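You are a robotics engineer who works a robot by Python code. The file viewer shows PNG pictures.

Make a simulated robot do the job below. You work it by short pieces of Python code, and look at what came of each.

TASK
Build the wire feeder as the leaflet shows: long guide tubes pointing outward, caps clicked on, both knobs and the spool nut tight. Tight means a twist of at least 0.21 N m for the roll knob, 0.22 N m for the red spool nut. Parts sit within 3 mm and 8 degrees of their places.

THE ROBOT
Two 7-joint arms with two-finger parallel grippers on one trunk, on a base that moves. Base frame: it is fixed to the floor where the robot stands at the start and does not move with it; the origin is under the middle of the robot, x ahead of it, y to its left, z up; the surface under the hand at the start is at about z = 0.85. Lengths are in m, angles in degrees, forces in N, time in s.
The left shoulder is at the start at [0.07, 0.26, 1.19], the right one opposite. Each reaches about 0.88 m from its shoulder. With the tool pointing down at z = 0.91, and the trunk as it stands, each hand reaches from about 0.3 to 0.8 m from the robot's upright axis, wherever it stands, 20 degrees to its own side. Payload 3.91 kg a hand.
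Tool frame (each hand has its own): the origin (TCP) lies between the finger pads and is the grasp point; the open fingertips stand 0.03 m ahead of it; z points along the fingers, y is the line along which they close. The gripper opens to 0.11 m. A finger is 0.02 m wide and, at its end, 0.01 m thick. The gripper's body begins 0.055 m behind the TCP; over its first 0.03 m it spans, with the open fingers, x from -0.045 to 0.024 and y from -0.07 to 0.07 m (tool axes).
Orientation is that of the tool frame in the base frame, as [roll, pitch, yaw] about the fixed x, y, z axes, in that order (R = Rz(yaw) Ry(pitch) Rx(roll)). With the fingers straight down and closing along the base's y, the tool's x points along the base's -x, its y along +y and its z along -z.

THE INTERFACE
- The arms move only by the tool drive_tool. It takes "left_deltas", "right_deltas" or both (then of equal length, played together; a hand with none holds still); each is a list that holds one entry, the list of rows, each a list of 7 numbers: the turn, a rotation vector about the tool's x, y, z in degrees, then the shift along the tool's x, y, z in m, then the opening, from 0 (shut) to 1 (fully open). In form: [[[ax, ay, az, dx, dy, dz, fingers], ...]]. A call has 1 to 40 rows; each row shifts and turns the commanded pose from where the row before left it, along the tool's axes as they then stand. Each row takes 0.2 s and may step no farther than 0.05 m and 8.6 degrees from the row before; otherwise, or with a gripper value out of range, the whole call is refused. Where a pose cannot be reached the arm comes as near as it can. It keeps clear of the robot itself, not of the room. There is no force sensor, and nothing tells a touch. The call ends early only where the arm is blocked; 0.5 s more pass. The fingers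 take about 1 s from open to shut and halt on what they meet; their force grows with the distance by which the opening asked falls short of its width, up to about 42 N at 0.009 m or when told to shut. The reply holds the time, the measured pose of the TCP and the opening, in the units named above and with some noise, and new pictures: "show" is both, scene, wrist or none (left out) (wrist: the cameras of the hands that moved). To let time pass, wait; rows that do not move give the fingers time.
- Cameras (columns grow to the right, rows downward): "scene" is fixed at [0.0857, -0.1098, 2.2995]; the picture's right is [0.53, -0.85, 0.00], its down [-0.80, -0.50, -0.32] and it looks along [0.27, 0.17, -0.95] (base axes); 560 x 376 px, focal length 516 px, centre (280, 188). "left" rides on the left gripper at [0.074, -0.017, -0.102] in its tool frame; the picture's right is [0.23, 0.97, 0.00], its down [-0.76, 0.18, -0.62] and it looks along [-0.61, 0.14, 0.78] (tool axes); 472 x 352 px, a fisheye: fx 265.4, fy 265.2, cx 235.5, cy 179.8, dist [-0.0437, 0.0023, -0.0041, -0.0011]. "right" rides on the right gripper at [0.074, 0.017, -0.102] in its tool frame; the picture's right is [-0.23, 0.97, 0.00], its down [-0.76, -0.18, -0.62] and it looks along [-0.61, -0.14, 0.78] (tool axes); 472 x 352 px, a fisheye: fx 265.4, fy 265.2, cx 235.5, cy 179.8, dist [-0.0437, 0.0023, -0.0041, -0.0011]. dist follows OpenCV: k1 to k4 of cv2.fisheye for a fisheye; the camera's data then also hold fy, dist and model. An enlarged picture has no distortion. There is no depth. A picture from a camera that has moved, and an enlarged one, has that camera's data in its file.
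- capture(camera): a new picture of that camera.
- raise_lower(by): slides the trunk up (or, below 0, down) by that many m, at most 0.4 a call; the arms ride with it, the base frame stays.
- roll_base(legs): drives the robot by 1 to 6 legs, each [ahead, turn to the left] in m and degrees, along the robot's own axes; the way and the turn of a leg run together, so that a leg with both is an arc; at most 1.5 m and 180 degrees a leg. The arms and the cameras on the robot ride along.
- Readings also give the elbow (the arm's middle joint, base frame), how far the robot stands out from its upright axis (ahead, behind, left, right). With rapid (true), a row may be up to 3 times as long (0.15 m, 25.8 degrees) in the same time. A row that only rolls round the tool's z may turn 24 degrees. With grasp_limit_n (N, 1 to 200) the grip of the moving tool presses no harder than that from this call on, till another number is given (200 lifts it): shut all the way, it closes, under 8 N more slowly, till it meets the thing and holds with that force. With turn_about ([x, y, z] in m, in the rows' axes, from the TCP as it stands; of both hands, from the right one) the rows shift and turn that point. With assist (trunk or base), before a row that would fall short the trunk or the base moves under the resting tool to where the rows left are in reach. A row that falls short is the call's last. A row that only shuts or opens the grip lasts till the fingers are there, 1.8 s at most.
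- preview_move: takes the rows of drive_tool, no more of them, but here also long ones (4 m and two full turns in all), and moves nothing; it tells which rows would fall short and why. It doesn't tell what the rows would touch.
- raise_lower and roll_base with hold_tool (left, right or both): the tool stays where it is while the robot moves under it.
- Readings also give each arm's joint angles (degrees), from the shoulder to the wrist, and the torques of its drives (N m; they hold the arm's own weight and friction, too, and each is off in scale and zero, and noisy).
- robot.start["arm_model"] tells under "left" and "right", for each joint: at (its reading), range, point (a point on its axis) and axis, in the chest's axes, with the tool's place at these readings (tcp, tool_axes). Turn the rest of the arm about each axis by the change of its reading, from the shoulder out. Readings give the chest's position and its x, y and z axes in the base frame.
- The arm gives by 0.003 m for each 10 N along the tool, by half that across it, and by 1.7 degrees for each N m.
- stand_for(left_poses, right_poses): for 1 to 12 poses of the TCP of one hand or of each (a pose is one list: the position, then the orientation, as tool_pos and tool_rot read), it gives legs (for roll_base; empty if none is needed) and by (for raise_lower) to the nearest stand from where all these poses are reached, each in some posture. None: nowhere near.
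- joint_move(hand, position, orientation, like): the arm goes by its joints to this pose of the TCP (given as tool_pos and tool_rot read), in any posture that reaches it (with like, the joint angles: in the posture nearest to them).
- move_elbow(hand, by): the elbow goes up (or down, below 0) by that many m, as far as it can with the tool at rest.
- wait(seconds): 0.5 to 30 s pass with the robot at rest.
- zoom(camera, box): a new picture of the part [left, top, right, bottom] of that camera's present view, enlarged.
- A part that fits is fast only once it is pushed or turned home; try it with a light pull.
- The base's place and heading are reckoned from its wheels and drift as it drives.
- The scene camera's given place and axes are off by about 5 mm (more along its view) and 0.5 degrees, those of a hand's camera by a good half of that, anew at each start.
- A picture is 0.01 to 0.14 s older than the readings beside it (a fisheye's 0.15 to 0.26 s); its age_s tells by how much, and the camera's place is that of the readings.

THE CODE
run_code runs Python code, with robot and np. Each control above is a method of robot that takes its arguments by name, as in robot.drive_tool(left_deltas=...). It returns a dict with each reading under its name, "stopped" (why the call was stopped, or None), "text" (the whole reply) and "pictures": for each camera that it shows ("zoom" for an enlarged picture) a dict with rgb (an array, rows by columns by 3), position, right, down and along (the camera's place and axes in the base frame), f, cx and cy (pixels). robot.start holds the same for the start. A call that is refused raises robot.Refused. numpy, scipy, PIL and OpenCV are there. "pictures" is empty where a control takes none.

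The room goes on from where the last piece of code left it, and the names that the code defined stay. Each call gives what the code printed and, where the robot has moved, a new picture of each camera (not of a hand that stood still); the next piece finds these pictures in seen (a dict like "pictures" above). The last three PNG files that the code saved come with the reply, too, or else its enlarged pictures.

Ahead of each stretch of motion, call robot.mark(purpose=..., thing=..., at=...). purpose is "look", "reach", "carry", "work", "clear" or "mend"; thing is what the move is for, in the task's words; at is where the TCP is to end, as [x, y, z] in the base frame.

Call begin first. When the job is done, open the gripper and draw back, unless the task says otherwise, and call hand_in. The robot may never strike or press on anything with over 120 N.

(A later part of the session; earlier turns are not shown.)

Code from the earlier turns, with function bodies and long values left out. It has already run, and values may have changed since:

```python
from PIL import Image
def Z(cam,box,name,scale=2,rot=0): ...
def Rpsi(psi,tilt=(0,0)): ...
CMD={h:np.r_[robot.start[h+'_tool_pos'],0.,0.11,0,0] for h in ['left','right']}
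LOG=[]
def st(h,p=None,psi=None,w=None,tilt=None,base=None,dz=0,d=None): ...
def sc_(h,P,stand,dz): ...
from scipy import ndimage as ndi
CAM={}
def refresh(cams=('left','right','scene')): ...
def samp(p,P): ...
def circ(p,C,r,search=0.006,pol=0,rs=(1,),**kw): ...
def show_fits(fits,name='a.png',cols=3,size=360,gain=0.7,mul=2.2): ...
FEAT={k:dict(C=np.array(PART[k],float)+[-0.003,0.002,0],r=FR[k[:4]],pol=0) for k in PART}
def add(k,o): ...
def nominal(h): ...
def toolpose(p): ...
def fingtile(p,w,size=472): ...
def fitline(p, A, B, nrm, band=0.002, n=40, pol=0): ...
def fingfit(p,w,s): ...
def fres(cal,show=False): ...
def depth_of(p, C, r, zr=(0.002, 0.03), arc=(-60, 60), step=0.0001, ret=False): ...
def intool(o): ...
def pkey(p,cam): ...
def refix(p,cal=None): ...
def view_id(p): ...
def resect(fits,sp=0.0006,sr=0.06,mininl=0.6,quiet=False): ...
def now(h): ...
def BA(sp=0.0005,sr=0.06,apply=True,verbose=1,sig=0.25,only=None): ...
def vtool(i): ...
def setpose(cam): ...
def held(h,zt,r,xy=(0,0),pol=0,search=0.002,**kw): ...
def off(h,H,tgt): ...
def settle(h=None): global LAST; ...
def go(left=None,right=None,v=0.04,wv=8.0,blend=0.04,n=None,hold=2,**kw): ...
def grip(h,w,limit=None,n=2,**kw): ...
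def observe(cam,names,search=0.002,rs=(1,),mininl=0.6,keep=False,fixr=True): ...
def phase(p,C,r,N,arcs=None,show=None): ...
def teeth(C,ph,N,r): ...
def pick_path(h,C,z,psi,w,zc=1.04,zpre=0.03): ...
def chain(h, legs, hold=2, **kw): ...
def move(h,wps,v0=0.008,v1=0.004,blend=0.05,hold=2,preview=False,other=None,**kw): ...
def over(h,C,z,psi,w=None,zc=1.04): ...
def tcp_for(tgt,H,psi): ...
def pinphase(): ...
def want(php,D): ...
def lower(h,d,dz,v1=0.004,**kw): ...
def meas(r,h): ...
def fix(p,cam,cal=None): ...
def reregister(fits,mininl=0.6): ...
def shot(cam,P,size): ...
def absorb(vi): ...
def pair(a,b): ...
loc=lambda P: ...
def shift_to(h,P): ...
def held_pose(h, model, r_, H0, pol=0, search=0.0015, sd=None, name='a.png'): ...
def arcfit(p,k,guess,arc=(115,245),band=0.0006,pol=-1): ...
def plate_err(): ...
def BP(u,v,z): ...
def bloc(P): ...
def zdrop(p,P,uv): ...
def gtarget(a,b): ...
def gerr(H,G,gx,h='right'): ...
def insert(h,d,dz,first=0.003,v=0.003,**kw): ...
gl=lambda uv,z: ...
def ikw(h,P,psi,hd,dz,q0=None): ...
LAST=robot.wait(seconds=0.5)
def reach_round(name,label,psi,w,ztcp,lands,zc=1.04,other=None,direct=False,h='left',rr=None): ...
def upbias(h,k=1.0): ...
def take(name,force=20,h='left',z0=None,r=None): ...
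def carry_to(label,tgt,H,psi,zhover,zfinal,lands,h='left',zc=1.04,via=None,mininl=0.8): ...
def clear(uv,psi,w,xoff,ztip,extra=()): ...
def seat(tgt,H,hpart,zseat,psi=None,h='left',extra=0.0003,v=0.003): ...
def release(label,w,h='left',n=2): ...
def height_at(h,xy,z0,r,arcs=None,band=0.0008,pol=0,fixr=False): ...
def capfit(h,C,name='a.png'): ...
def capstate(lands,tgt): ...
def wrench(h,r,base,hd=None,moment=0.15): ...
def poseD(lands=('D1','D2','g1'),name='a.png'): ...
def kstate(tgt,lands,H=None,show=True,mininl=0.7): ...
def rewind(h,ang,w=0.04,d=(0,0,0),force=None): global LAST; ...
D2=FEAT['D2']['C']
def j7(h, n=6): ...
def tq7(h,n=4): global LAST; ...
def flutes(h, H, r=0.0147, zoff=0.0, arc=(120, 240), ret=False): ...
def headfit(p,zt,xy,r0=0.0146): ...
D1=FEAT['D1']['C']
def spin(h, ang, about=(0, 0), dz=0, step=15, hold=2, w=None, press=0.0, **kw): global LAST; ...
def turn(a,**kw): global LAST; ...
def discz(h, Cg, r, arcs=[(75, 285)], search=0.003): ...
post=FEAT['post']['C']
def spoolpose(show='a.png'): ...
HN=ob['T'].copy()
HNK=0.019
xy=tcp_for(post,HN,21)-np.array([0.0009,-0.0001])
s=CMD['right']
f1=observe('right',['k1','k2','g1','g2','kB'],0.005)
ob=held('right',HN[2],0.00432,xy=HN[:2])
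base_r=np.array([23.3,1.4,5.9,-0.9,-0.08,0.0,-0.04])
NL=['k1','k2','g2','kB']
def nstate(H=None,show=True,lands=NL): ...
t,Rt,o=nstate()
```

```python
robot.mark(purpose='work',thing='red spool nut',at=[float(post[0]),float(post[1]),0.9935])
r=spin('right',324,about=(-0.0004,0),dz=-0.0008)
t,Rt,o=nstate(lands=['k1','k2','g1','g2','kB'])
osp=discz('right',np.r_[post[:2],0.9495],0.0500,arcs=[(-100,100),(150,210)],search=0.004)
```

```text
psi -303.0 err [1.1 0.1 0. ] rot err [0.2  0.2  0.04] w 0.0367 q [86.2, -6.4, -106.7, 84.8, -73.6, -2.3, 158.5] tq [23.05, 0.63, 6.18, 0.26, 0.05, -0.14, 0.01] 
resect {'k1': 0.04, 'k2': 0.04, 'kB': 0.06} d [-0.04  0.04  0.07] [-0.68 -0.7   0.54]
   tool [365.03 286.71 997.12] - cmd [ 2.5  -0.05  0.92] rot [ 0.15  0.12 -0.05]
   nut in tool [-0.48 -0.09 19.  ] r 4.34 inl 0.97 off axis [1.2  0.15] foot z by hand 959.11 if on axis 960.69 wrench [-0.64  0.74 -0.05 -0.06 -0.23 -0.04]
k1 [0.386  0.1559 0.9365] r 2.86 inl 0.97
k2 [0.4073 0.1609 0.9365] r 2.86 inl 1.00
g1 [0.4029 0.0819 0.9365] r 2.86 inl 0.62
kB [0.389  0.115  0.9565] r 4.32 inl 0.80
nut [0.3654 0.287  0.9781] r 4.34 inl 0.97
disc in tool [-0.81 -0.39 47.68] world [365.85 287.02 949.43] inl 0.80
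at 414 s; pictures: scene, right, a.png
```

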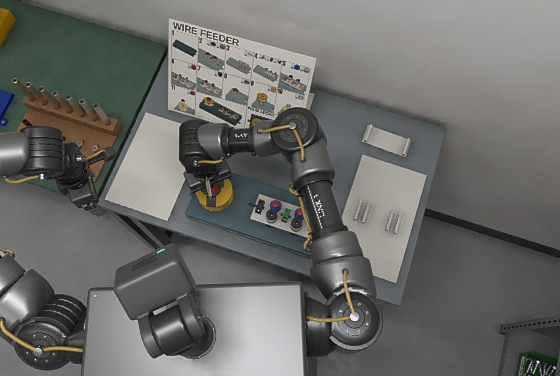

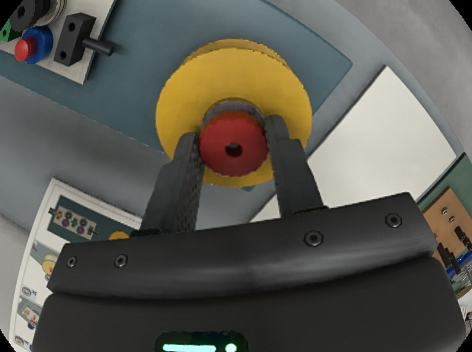

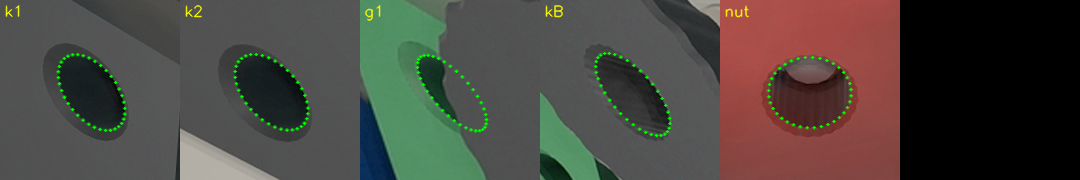

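```python
dd=Rpsi(CMD['right'][3]).apply([-0.0004,0,0])+[0,0,0.0015]
r=rewind('right',324,w=0.049,d=dd)
r=grip('right',0.0,16,n=2)
HN=np.array([0,0,0.019])
t,Rt,o=nstate(show=False)
for i in range(2):
    r=spin('right',328,dz=-0.0010)
    print(wrench('right',LAST,base_r))
    if r['right_joint torques'][6]>0.12 or r['right_joint torques'][6]<-0.2 or r['stopped']: break
    r=rewind('right',328,w=0.049,d=np.array([0,0,0.0003]))
    r=grip('right',0.0,16,n=2)
    t,Rt,o=nstate(show=(i==1))
```

```text
rewound psi 21.0 q [98.7, -12.6, -127.9, 88.9, -50.5, 9.1, -155.3] tq [21.97, 2.7, 5.39, -1.81, -0.19, 0.03, -0.05] 
right n 2 pos [0.3652 0.2877 0.9969] err mm [ 2.5  0.6 -0.8] rot err [ 0.2  -0.1   0.44] psi 21.0 w 0.0366 
   q [98.7, -12.6, -127.8, 88.8, -50.7, 9.2, -154.9] tq [22.01, 2.11, 5.41, -2.26, 0.07, -0.01, -0.09]
resect {'k1': 0.04, 'k2': 0.04, 'g2': 0.02} d [-0.03 -0.   -0.02] [-0.79 -0.85  0.64]
   tool [364.26 286.96 998.81] - cmd [ 1.51 -0.14  1.11] rot [ 0.25 -0.24  0.39]
   nut in tool [ 0.9   0.08 19.  ] r 4.30 inl 0.97 off axis [-0.69 -0.19] foot z by hand 960.81 if on axis 959.67 wrench [ 1.36  0.32 -2.76  0.06  0.26  0.04]
psi -307.0 err [2.1 1.  0.2] rot err [0.2  0.2  0.14] w 0.0366 q [86.8, -6.6, -107.5, 84.8, -72.9, -1.7, 162.9] tq [24.18, 0.7, 7.02, -0.26, 0.02, -0.2, -0.1] 
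[-0.03  0.69  2.95 -0.06 -0.17  0.07]
rewound psi 21.0 q [98.3, -11.5, -125.9, 89.3, -52.4, 8.3, -155.9] tq [22.1, 2.73, 6.06, -1.63, -0.11, -0.01, 0.07] 
right n 2 pos [0.3644 0.2873 0.9979] err mm [1.7 0.2 0.9] rot err [-0.1  -0.1  -0.06] psi 21.0 w 0.0365 
   q [98.2, -11.6, -125.9, 89.1, -52.4, 8.5, -156.0] tq [22.64, 3.05, 5.33, -1.92, 0.0, 0.02, -0.09]
resect {'k1': 0.05, 'k2': 0.02, 'g2': 0.03} d [-0.02 -0.01 -0.08] [-1.19 -1.12  1.49]
   tool [364.43 286.81 999.06] - cmd [ 1.69 -0.29  2.06] rot [-0.07 -0.08  0.01]
   nut in tool [ 1.86  0.35 19.  ] r 4.23 inl 0.88 off axis [-1.6  -0.36] foot z by hand 961.06 if on axis 958.38 wrench [ 1.42 -0.4  -1.59  0.16  0.29  0.04]
psi -307.0 err [3.1 0.9 1.9] rot err [ 0.1   0.3  -0.06] w 0.0365 q [85.8, -6.3, -105.9, 84.5, -74.3, -2.5, 162.0] tq [26.0, 0.26, 7.9, -0.55, -0.14, -0.07, -0.08] 
[-0.44  0.31  7.64 -0.11 -0.14  0.05]
rewound psi 21.0 q [99.8, -12.5, -127.7, 89.8, -50.4, 9.4, -154.2] tq [21.53, 2.97, 5.16, -1.79, -0.08, -0.07, -0.08] 
right n 2 pos [0.365  0.2875 0.9979] err mm [2.3 0.4 1.6] rot err [ 0.2  -0.3   0.24] psi 21.0 w 0.0371 
   q [99.7, -12.6, -127.8, 89.6, -50.4, 9.6, -154.3] tq [23.4, 3.15, 6.18, -2.86, 0.02, -0.19, 0.04]
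resect {'k1': 0.05, 'k2': 0.02, 'g2': 0.03} d [-0.02 -0.   -0.07] [-1.67 -1.43  0.88]
   tool [364.37 287.   998.97] - cmd [ 1.63 -0.09  2.67] rot [ 0.19 -0.27  0.31]
   nut in tool [ 2.47  0.44 18.99] r 4.20 inl 0.82 off axis [-2.18 -0.34] foot z by hand 960.97 if on axis 957.36 wrench [ 2.26  0.26  0.87  0.1   0.28 -0.1 ]
k1 [0.3867 0.1572 0.9365] r 2.86 inl 1.00
k2 [0.408  0.1624 0.9365] r 2.86 inl 1.00
g2 [0.4255 0.0887 0.9365] r 2.86 inl 0.75
kB [0.39   0.1163 0.9565] r 4.32 inl 0.66
nut [0.362  0.2865 0.98  ] r 4.20 inl 0.82
at 444 s; pictures: scene, right, a.png
```

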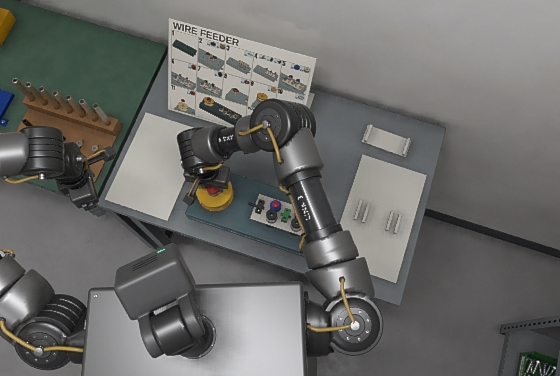

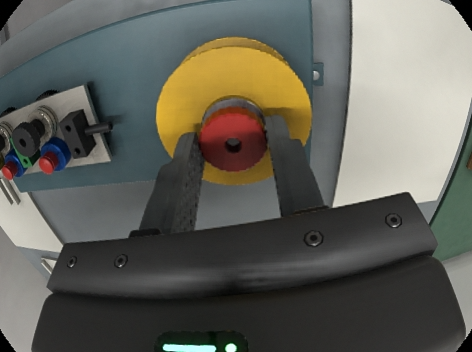

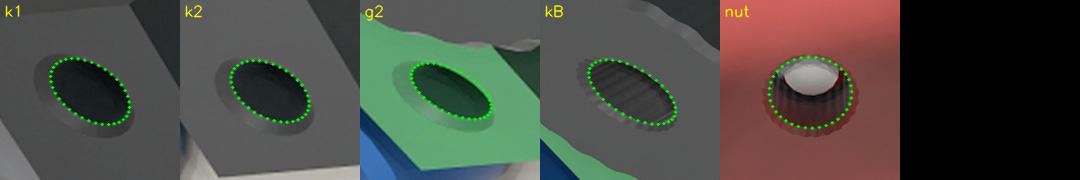

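```python
r=spin('right',328,dz=-0.0016)
print(wrench('right',LAST,base_r))
if r['right_joint torques'][6]<0.08 and not r['stopped']:
    r=rewind('right',328,w=0.049,d=np.array([0,0,-0.0028]))
    r=grip('right',0.0,200,n=2)
    HN=np.array([0,0,0.0200])
    t,Rt,o=nstate()
    Z('right',[185,90,285,190],'b.png',scale=2)
```

```text
psi -307.0 err [2.3 0.9 2.5] rot err [-0.1   0.1   0.04] w 0.0371 q [85.4, -6.3, -106.2, 84.1, -73.9, -2.9, 161.9] tq [20.42, 0.02, 6.6, 0.92, -0.03, 0.39, 0.02] 
[-3.3   0.62 -0.97 -0.08 -0.26 -0.05]
rewound psi 21.0 q [98.7, -12.8, -128.4, 89.0, -50.1, 8.8, -154.8] tq [21.84, 2.37, 5.18, -2.58, -0.21, 0.02, 0.0] 
right n 2 pos [0.3644 0.2883 0.9937] err mm [1.7 1.2 1.8] rot err [ 0.2  -0.4  -0.06] psi 21.0 w 0.0365 
   q [98.7, -12.9, -128.4, 88.9, -50.1, 9.0, -154.9] tq [22.29, 1.54, 5.19, -2.79, -0.1, -0.08, 0.02]
resect {'k1': 0.05, 'k2': 0.02, 'g2': 0.03} d [-0.02 -0.01 -0.08] [-1.55 -0.28  1.21]
   tool [363.93 286.81 994.03] - cmd [ 1.18 -0.28  2.13] rot [ 0.27 -0.36 -0.03]
   nut in tool [-0.84 -0.31 20.01] r 4.28 inl 0.64 off axis [ 0.79 -0.07] foot z by hand 955.03 if on axis 956.25 wrench [ 1.66  0.31 -2.74 -0.05  0.22 -0.07]
k1 [0.3864 0.1563 0.9365] r 2.86 inl 1.00
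k2 [0.4076 0.1615 0.9365] r 2.86 inl 1.00
g2 [0.4252 0.088  0.9365] r 2.86 inl 0.73
kB [0.3897 0.1156 0.9565] r 4.32 inl 0.62
nut [0.365  0.2868 0.974 ] r 4.28 inl 0.64
at 455 s; pictures: scene, right, a.png, b.png
```

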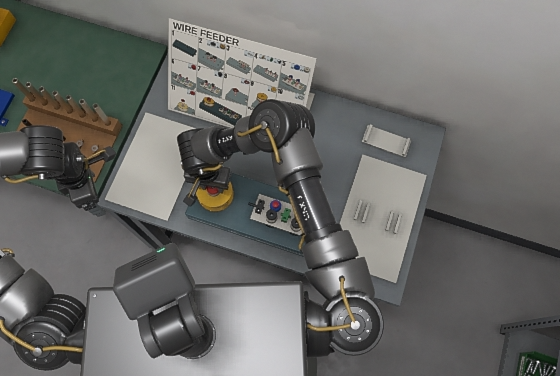

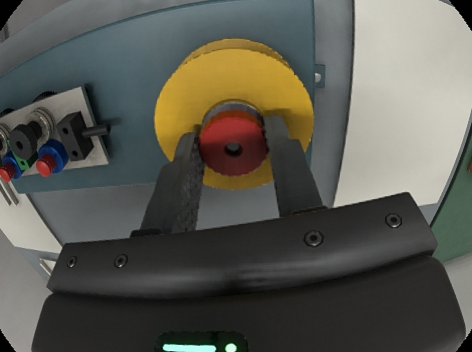

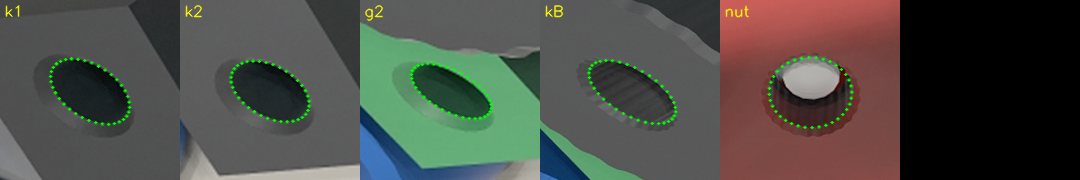

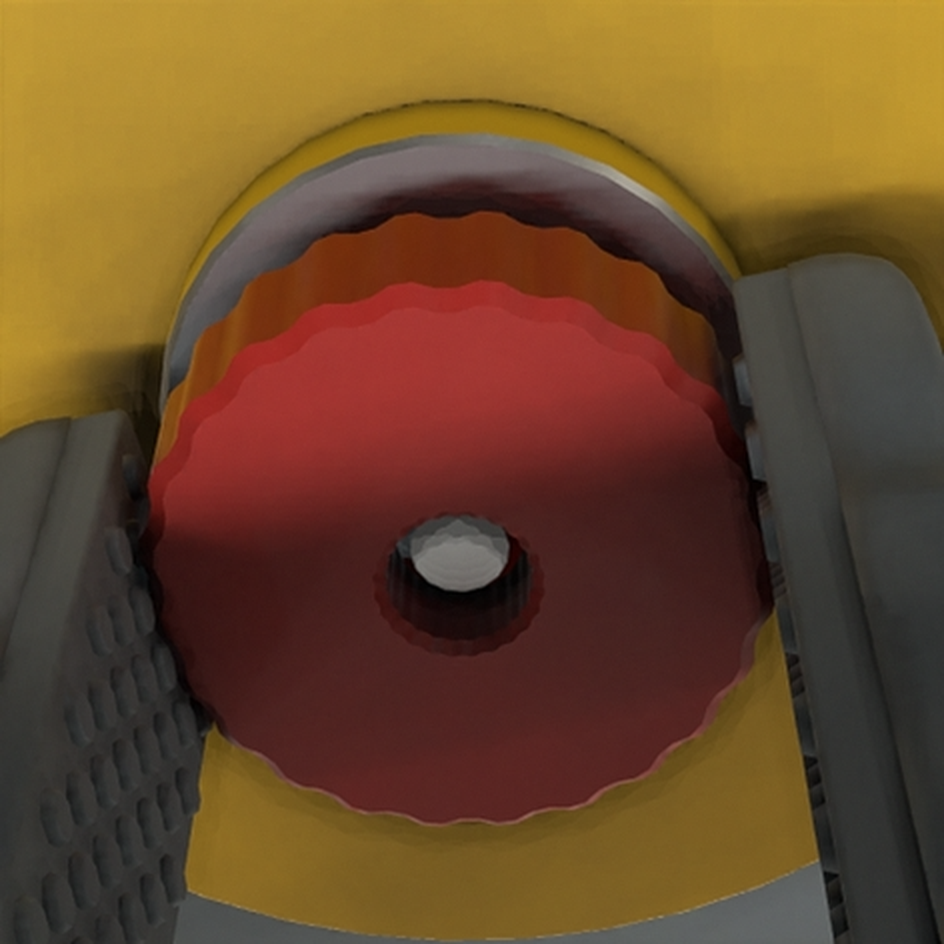

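```python
def flutesN(h='right',H=(0,0,0.0188),arc=(135,225)):
    o=held(h,H[2],0.00432,xy=H[:2]); C=o['C']; p=shot(h,C,0.023)
    cam=np.array(p['position'])-C; a0=np.degrees(np.arctan2(cam[1],cam[0]))
    a=np.arange(arc[0],arc[1],0.5); d=np.c_[np.cos(np.radians(a+a0)),np.sin(np.radians(a+a0)),0*a]; tt=np.arange(0.017,0.021,2.5e-5)
    I=np.nan_to_num(samp(p,C+d[:,None,:]*tt[None,:,None])); G=np.linalg.norm(ndi.gaussian_filter1d(I,3,axis=1,order=1),axis=2); rr=tt[G.argmax(1)]
    rr=rr-np.polyval(np.polyfit(a,rr,3),a); rr=np.clip(rr,-4e-4,4e-4)
    best=max(range(14,40),key=lambda n:abs((rr*np.exp(1j*n*np.radians(a))).sum()))
    z=(rr*np.exp(1j*24*np.radians(a-180))).mean()
    return best,round(float(np.degrees(np.angle(z))/24),2),round(float(abs(z)*1e3),3),np.round(o['T']*1e3,2)
v=[l[1]['right_joint torques'][6] for l in LOG[-45:] if 'right_joint torques' in l[1]]; z7=np.mean(v); print('zero',z7,np.std(v))
print(flutesN())
r=spin('right',150,dz=-0.0007,hold=0); print(flutesN())
for i in range(6):
    if r['right_joint torques'][6]-z7>0.2: break
    r=spin('right',25,dz=-0.0001,hold=0)
    print(flutesN())
Z('right',[185,90,285,190],'b.png',scale=2)
```

```text
zero -0.04666666666666666 0.056134758493389024
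(24, -4.04, 0.122, array([-0.07, -0.13, 18.8 ]))
psi -129.0 err [2.3 1.4 2. ] rot err [0.1  0.1  0.04] w 0.0365 q [85.7, -6.3, -107.2, 84.5, -72.8, -2.8, -15.9] tq [22.35, -1.02, 6.14, -0.43, -0.26, 0.4, 0.28] 
(24, -4.16, 0.127, array([ 0.05, -0.06, 18.8 ]))
at 457 s; pictures: scene, right, b.png
```

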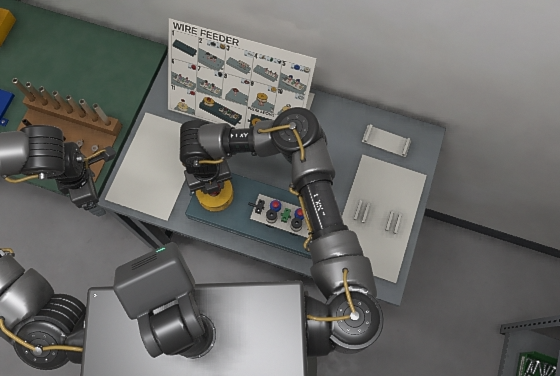

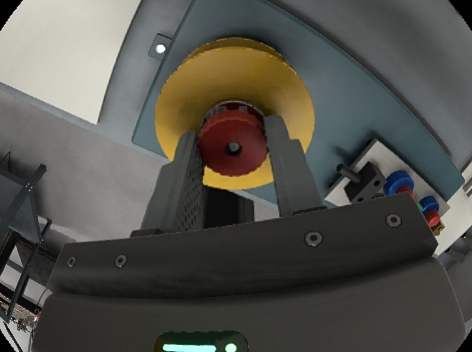

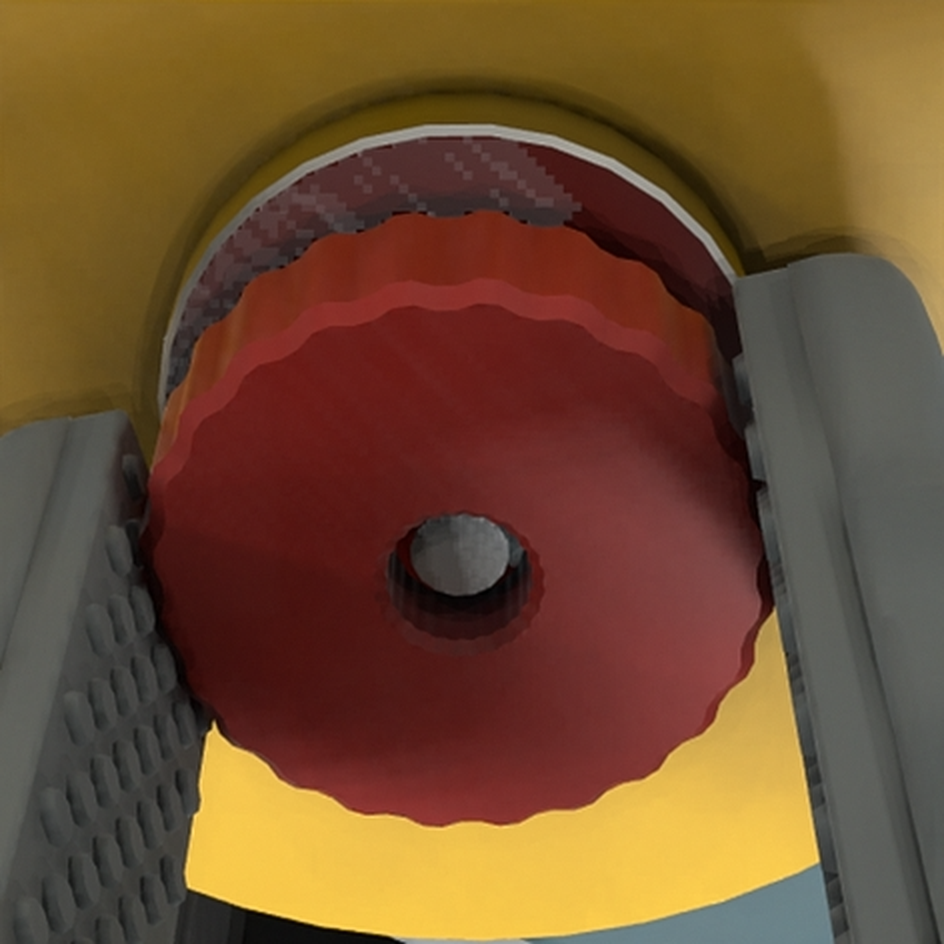

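```python
r=spin('right',10,hold=0); print(flutesN())
tq7('right',2)
refresh(['right']); print(flutesN())
Z('right',[185,90,285,190],'b.png',scale=1)
```

```text
psi -139.0 err [2.3 1.4 2. ] rot err [ 0.2   0.4  -0.66] w 0.0365 q [86.5, -6.7, -109.0, 84.8, -71.1, -2.1, -5.9] tq [21.4, 0.07, 7.23, -0.23, 0.22, 0.33, 0.42] 
(24, -3.9, 0.128, array([ 0.06, -0.04, 18.8 ]))
j7 [0.29, 0.23] mean 0.260 twist err -0.31
(24, -3.71, 0.129, array([ 0.08, -0.05, 18.8 ]))
at 459 s; pictures: scene, right, b.png
```

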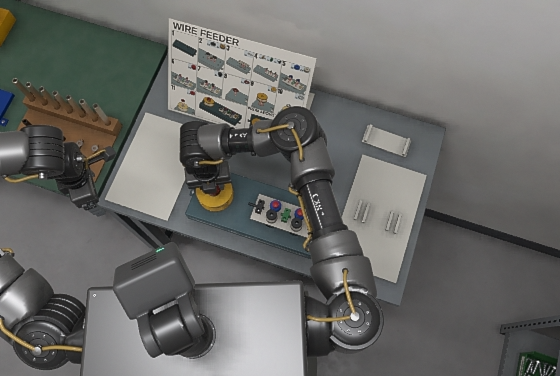

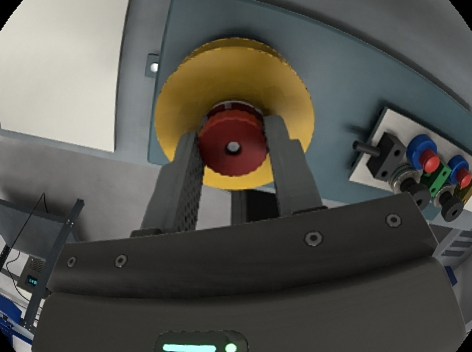

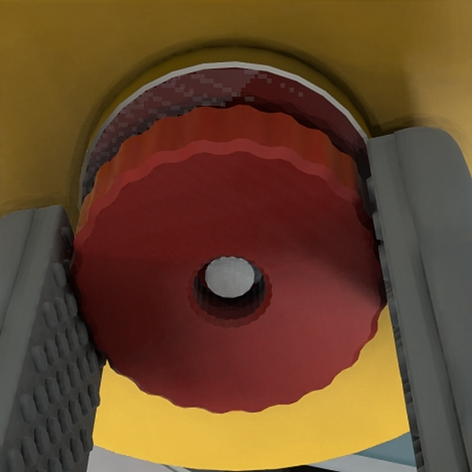

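```python
robot.mark(purpose='clear',thing='red spool nut',at=[0.47,-0.10,1.14])
grip('right',0.056,n=2)
s=CMD['right']
r=move('right',[st('right',[s[0],s[1],1.10],w=0.07),st('right',[0.47,-0.10,1.14],w=0.11)],v0=0.008,v1=0.012,blend=0.06)
refresh()
Z('scene',[240,175,333,237],'a.png',scale=2)
Z('scene',[183,165,258,220],'b.png',scale=2)
Z('scene',[165,15,325,150],'c.png',scale=2)
```

```text
right n 2 pos [0.3648 0.2869 0.9936] err mm [ 2.1 -0.2  2.4] rot err [-0.    0.2   0.24] psi -139.0 w 0.0561 
   q [86.4, -6.7, -108.8, 84.7, -71.4, -2.2, -5.0] tq [23.41, 1.28, 6.36, -0.69, -0.06, -0.01, 0.03]
NOT MOVED 16 right hand would fall short: row 12, 13 (row 12: joint 3, 4 at its end (1 is at the shoulder); short by 0.021 m and 0.0 degrees; the last pose is in reach with the trunk moved by 0.05 m; with assist the robot looks for a place from which the rows are in reach)
at 460 s; pictures: scene, right, a.png, b.png, c.png
```

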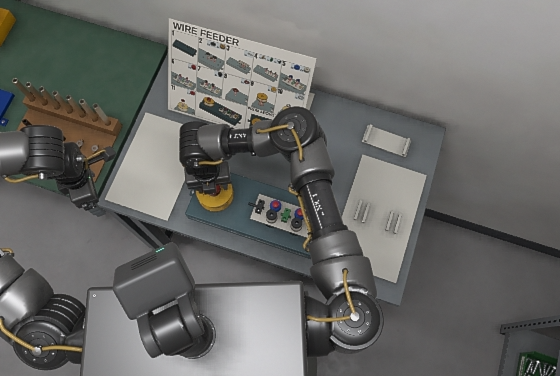

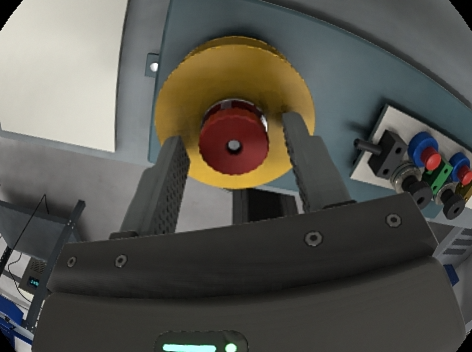

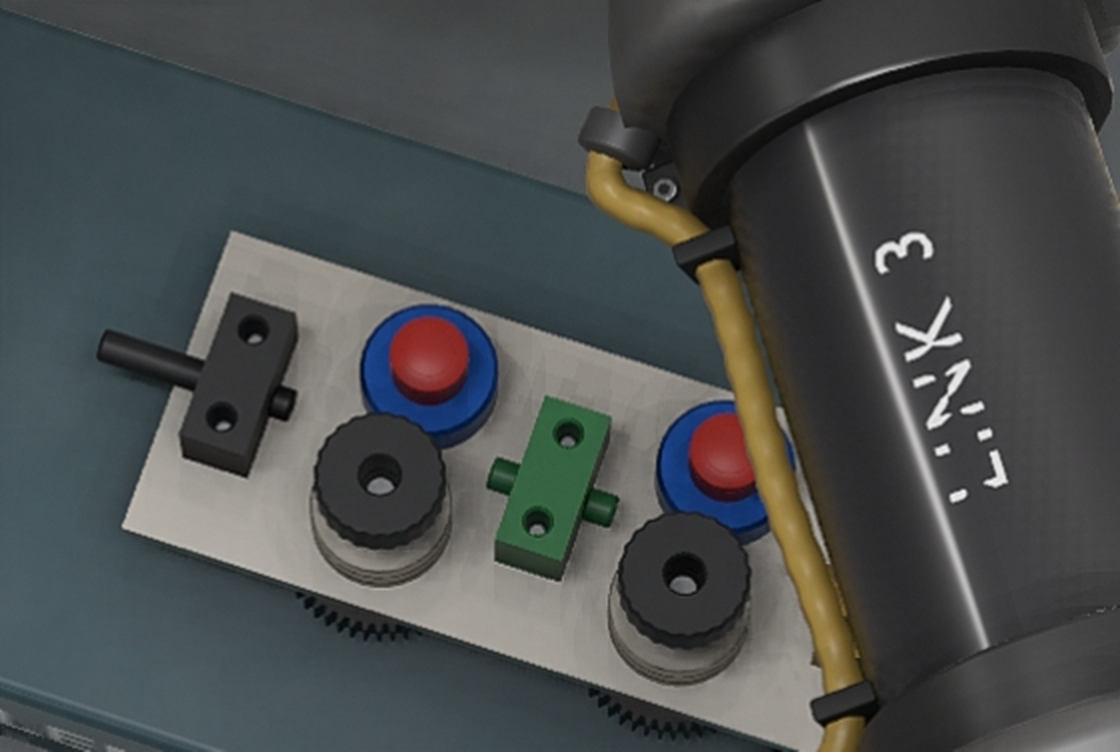

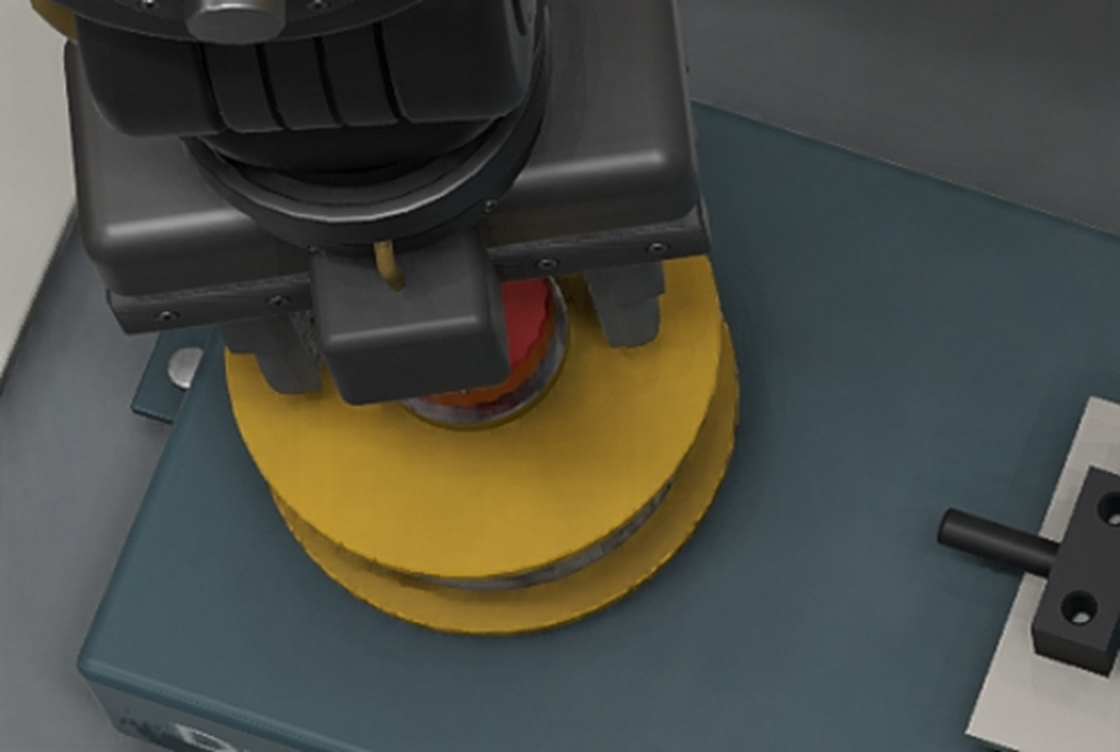

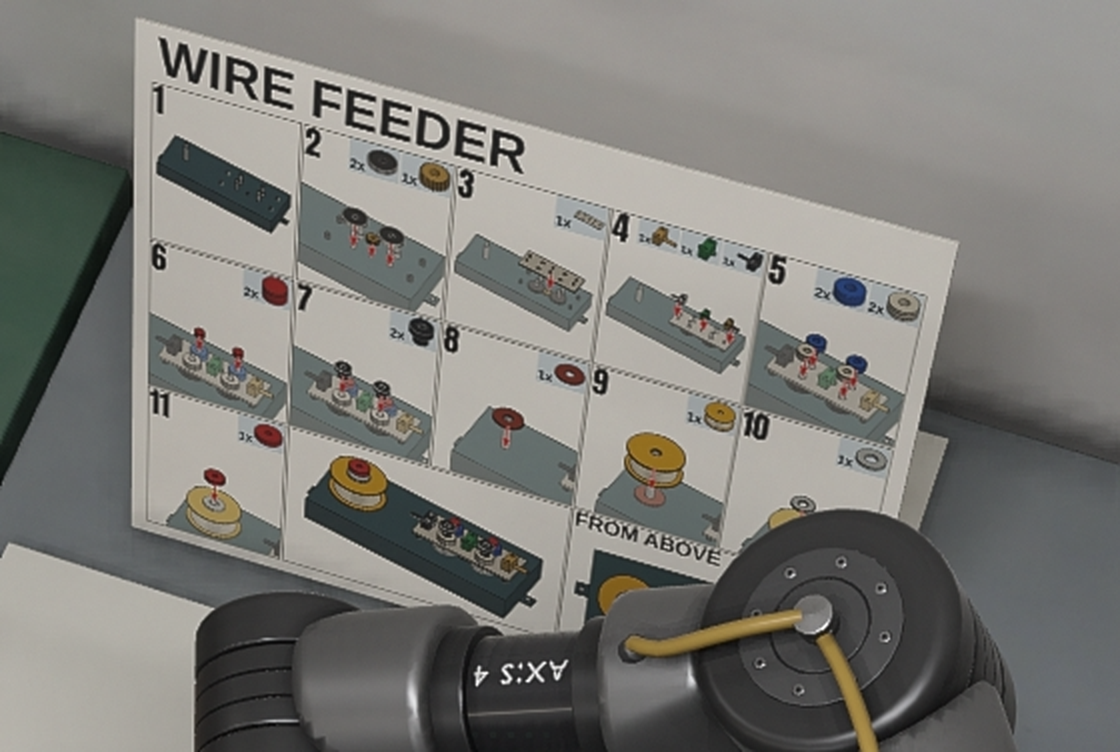

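```python
robot.mark(purpose='clear',thing='red spool nut',at=[0.60,-0.10,1.10])
s=CMD['right']
r=move('right',[st('right',[s[0],s[1],1.09],w=0.07),st('right',[0.60,-0.10,1.10],w=0.11)],v0=0.008,v1=0.012,blend=0.05)
refresh()
Z('scene',[175,150,345,265],'a.png',scale=2)
Z('scene',[183,165,258,220],'b.png',scale=2)
Z('scene',[235,95,305,150],'c.png',scale=2)
```

```text
right n 17 pos [ 0.6003 -0.101   1.1038] err mm [ 0.3 -1.   3.8] rot err [-0.    0.3   0.04] psi -139.0 w 0.1099 
   q [112.5, 60.0, -122.1, 116.2, -73.9, 4.3, -43.2] tq [16.79, -5.26, 6.18, -1.07, -0.04, -0.06, -0.06]
at 463 s; pictures: scene, right, a.png, b.png, c.png
```

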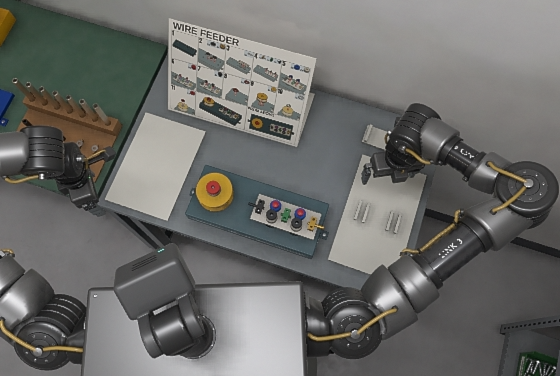

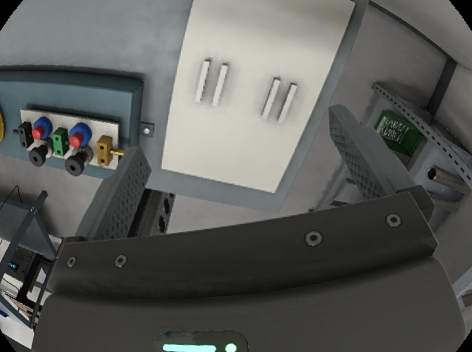

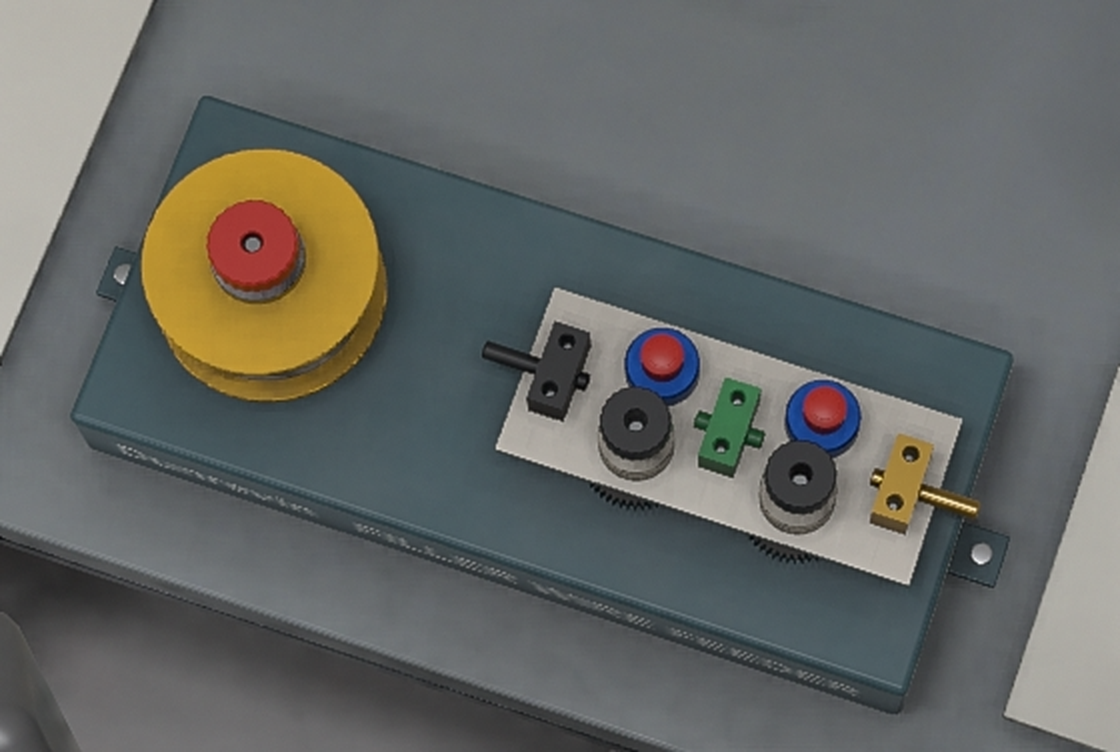

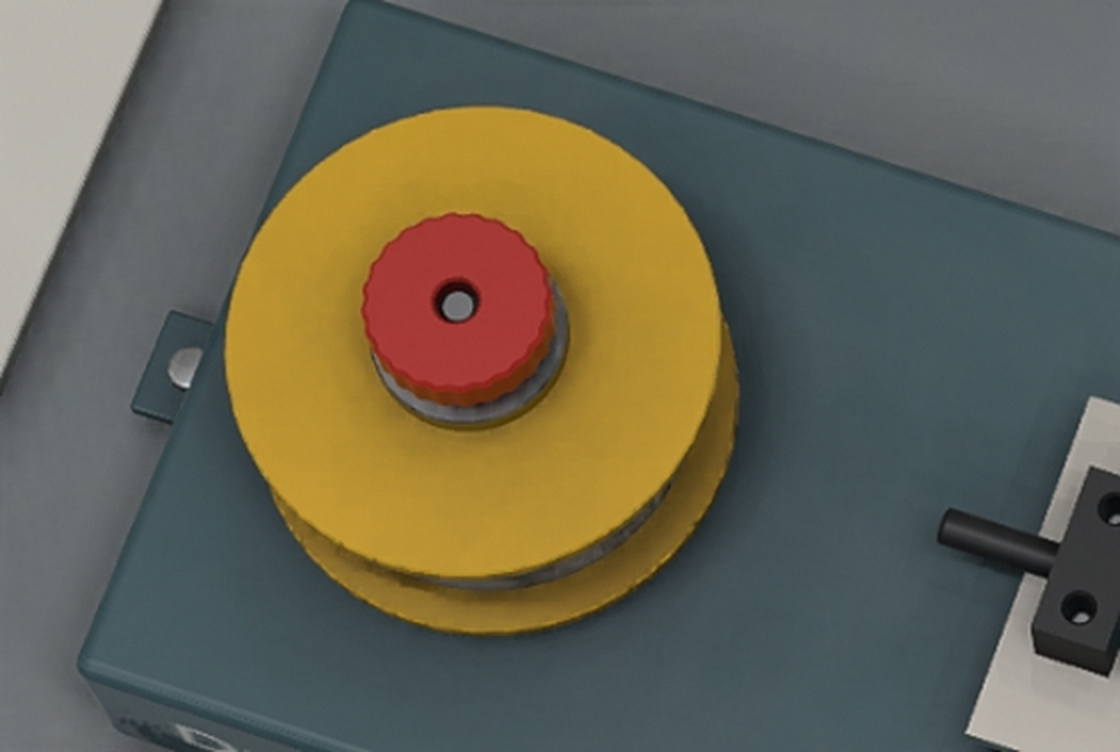

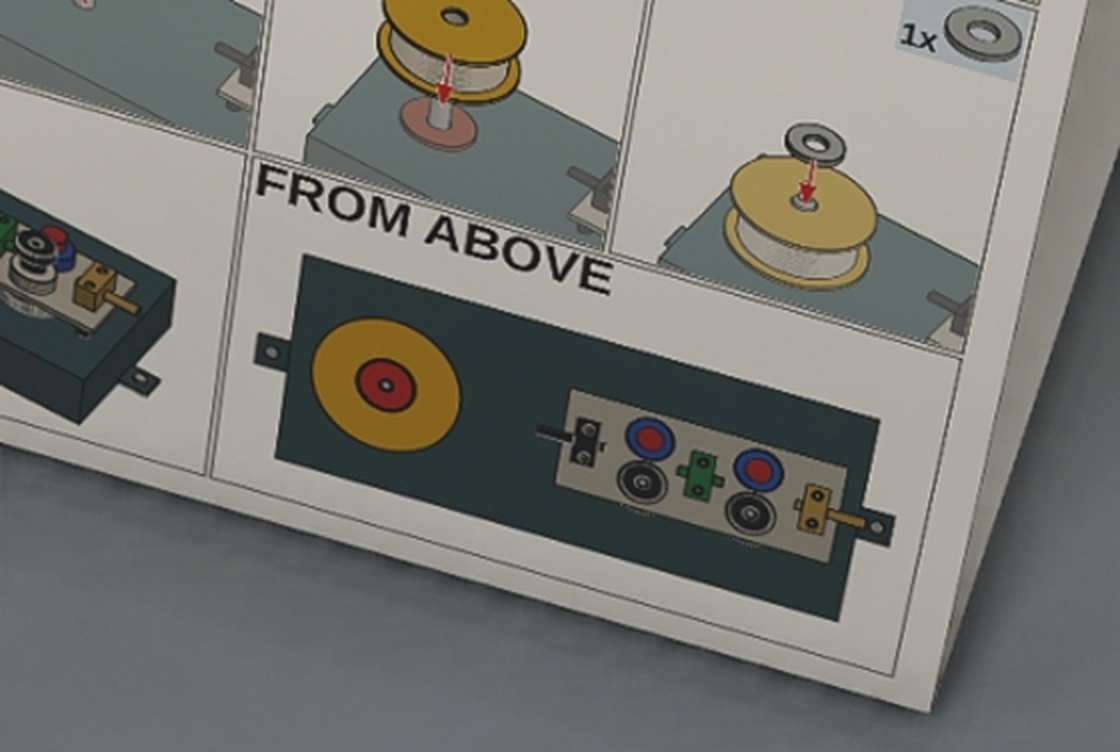

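```python
out={}
for nm,xy,z,r_ in [('cap1',FEAT['I1']['C'],0.9438,0.009),('cap2',FEAT['I2']['C'],0.9438,0.009),('kB',D1,0.9566,0.00432),('kA',D2,0.9566,0.00432),('nut',post,0.9747,0.00432),('spool',post,0.9497,0.05)]:
    C=np.r_[xy[:2],z]; p=shot('scene',C,r_+0.005)
    o=circ(p,C,r_,0.0012,0,arcs=[(80,280)] if nm.startswith('cap') or nm=='spool' else None); out[nm]=o
    cam=np.array(p['position']); dr=o['C']-cam; dr/=-dr[2]; k=np.dot((C[:2]-o['C'][:2]),dr[:2])/np.dot(dr[:2],dr[:2])
    print(nm,'off mm',np.round((o['C']-C)[:2]*1e3,2),'z if on axis %.1f'%((o['C']+k*dr)[2]*1e3),'inl %.2f'%o['inl'])
show_fits(out,'a.png',cols=6,size=190)
Z('right',[10,105,130,190],'b.png',scale=2)
print(LAST['left_width'],LAST['right_width'])
```

```text
cap1 off mm [ 0.12 -0.02] z if on axis 944.1 inl 1.00
cap2 off mm [ 0.15 -0.01] z if on axis 944.3 inl 1.00
kB off mm [ 0.09 -0.06] z if on axis 956.7 inl 0.72
kA off mm [0.61 0.  ] z if on axis 958.7 inl 0.71
nut off mm [-0.13 -0.35] z if on axis 973.7 inl 0.77
spool off mm [ 0.34 -0.2 ] z if on axis 949.8 inl 1.00
cap1 [0.4218 0.1218 0.9438] r 8.96 inl 1.00
cap2 [0.4388 0.0519 0.9438] r 8.96 inl 1.00
kB [0.3888 0.1137 0.9566] r 4.35 inl 0.72
kA [0.4063 0.0439 0.9566] r 4.77 inl 0.71
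nut [0.3641 0.2865 0.9747] r 4.31 inl 0.77
spool [0.3645 0.2867 0.9497] r 49.85 inl 1.00
0.0899 0.1099
at 463 s; pictures: a.png, b.png
```

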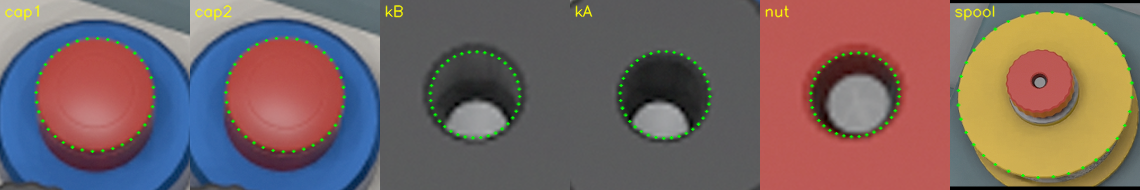

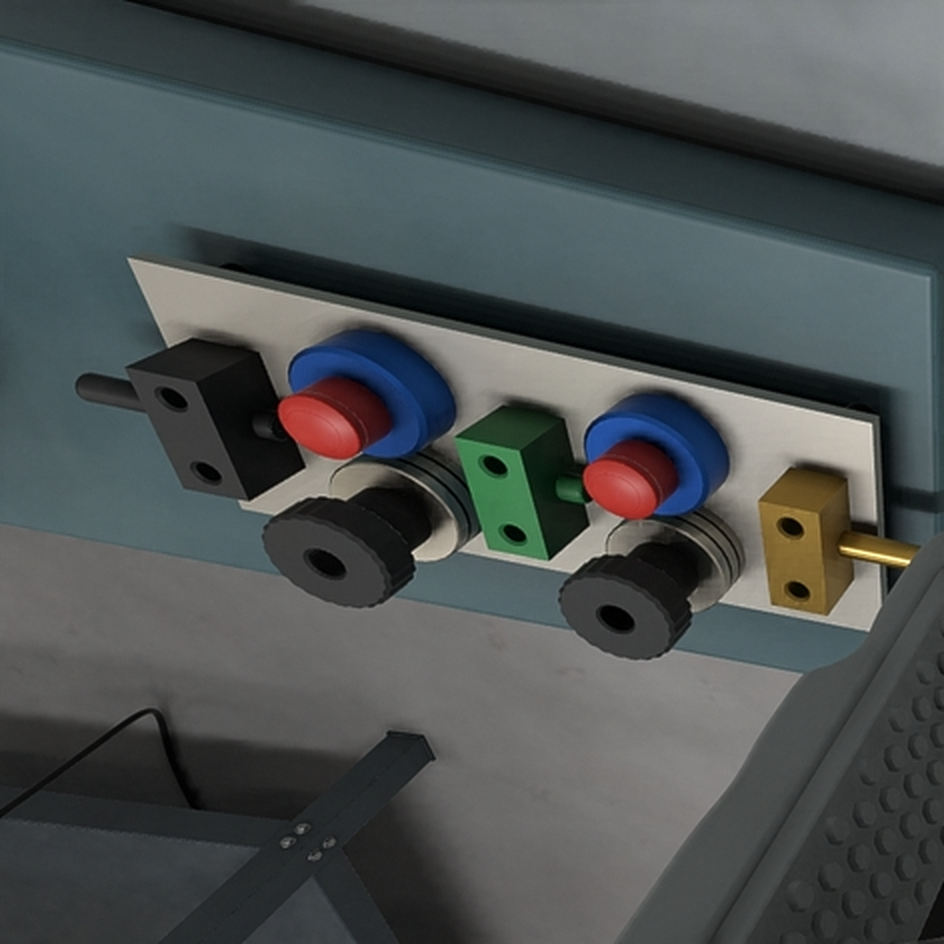

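Request:
hand_in()

```text
Handed in.
```

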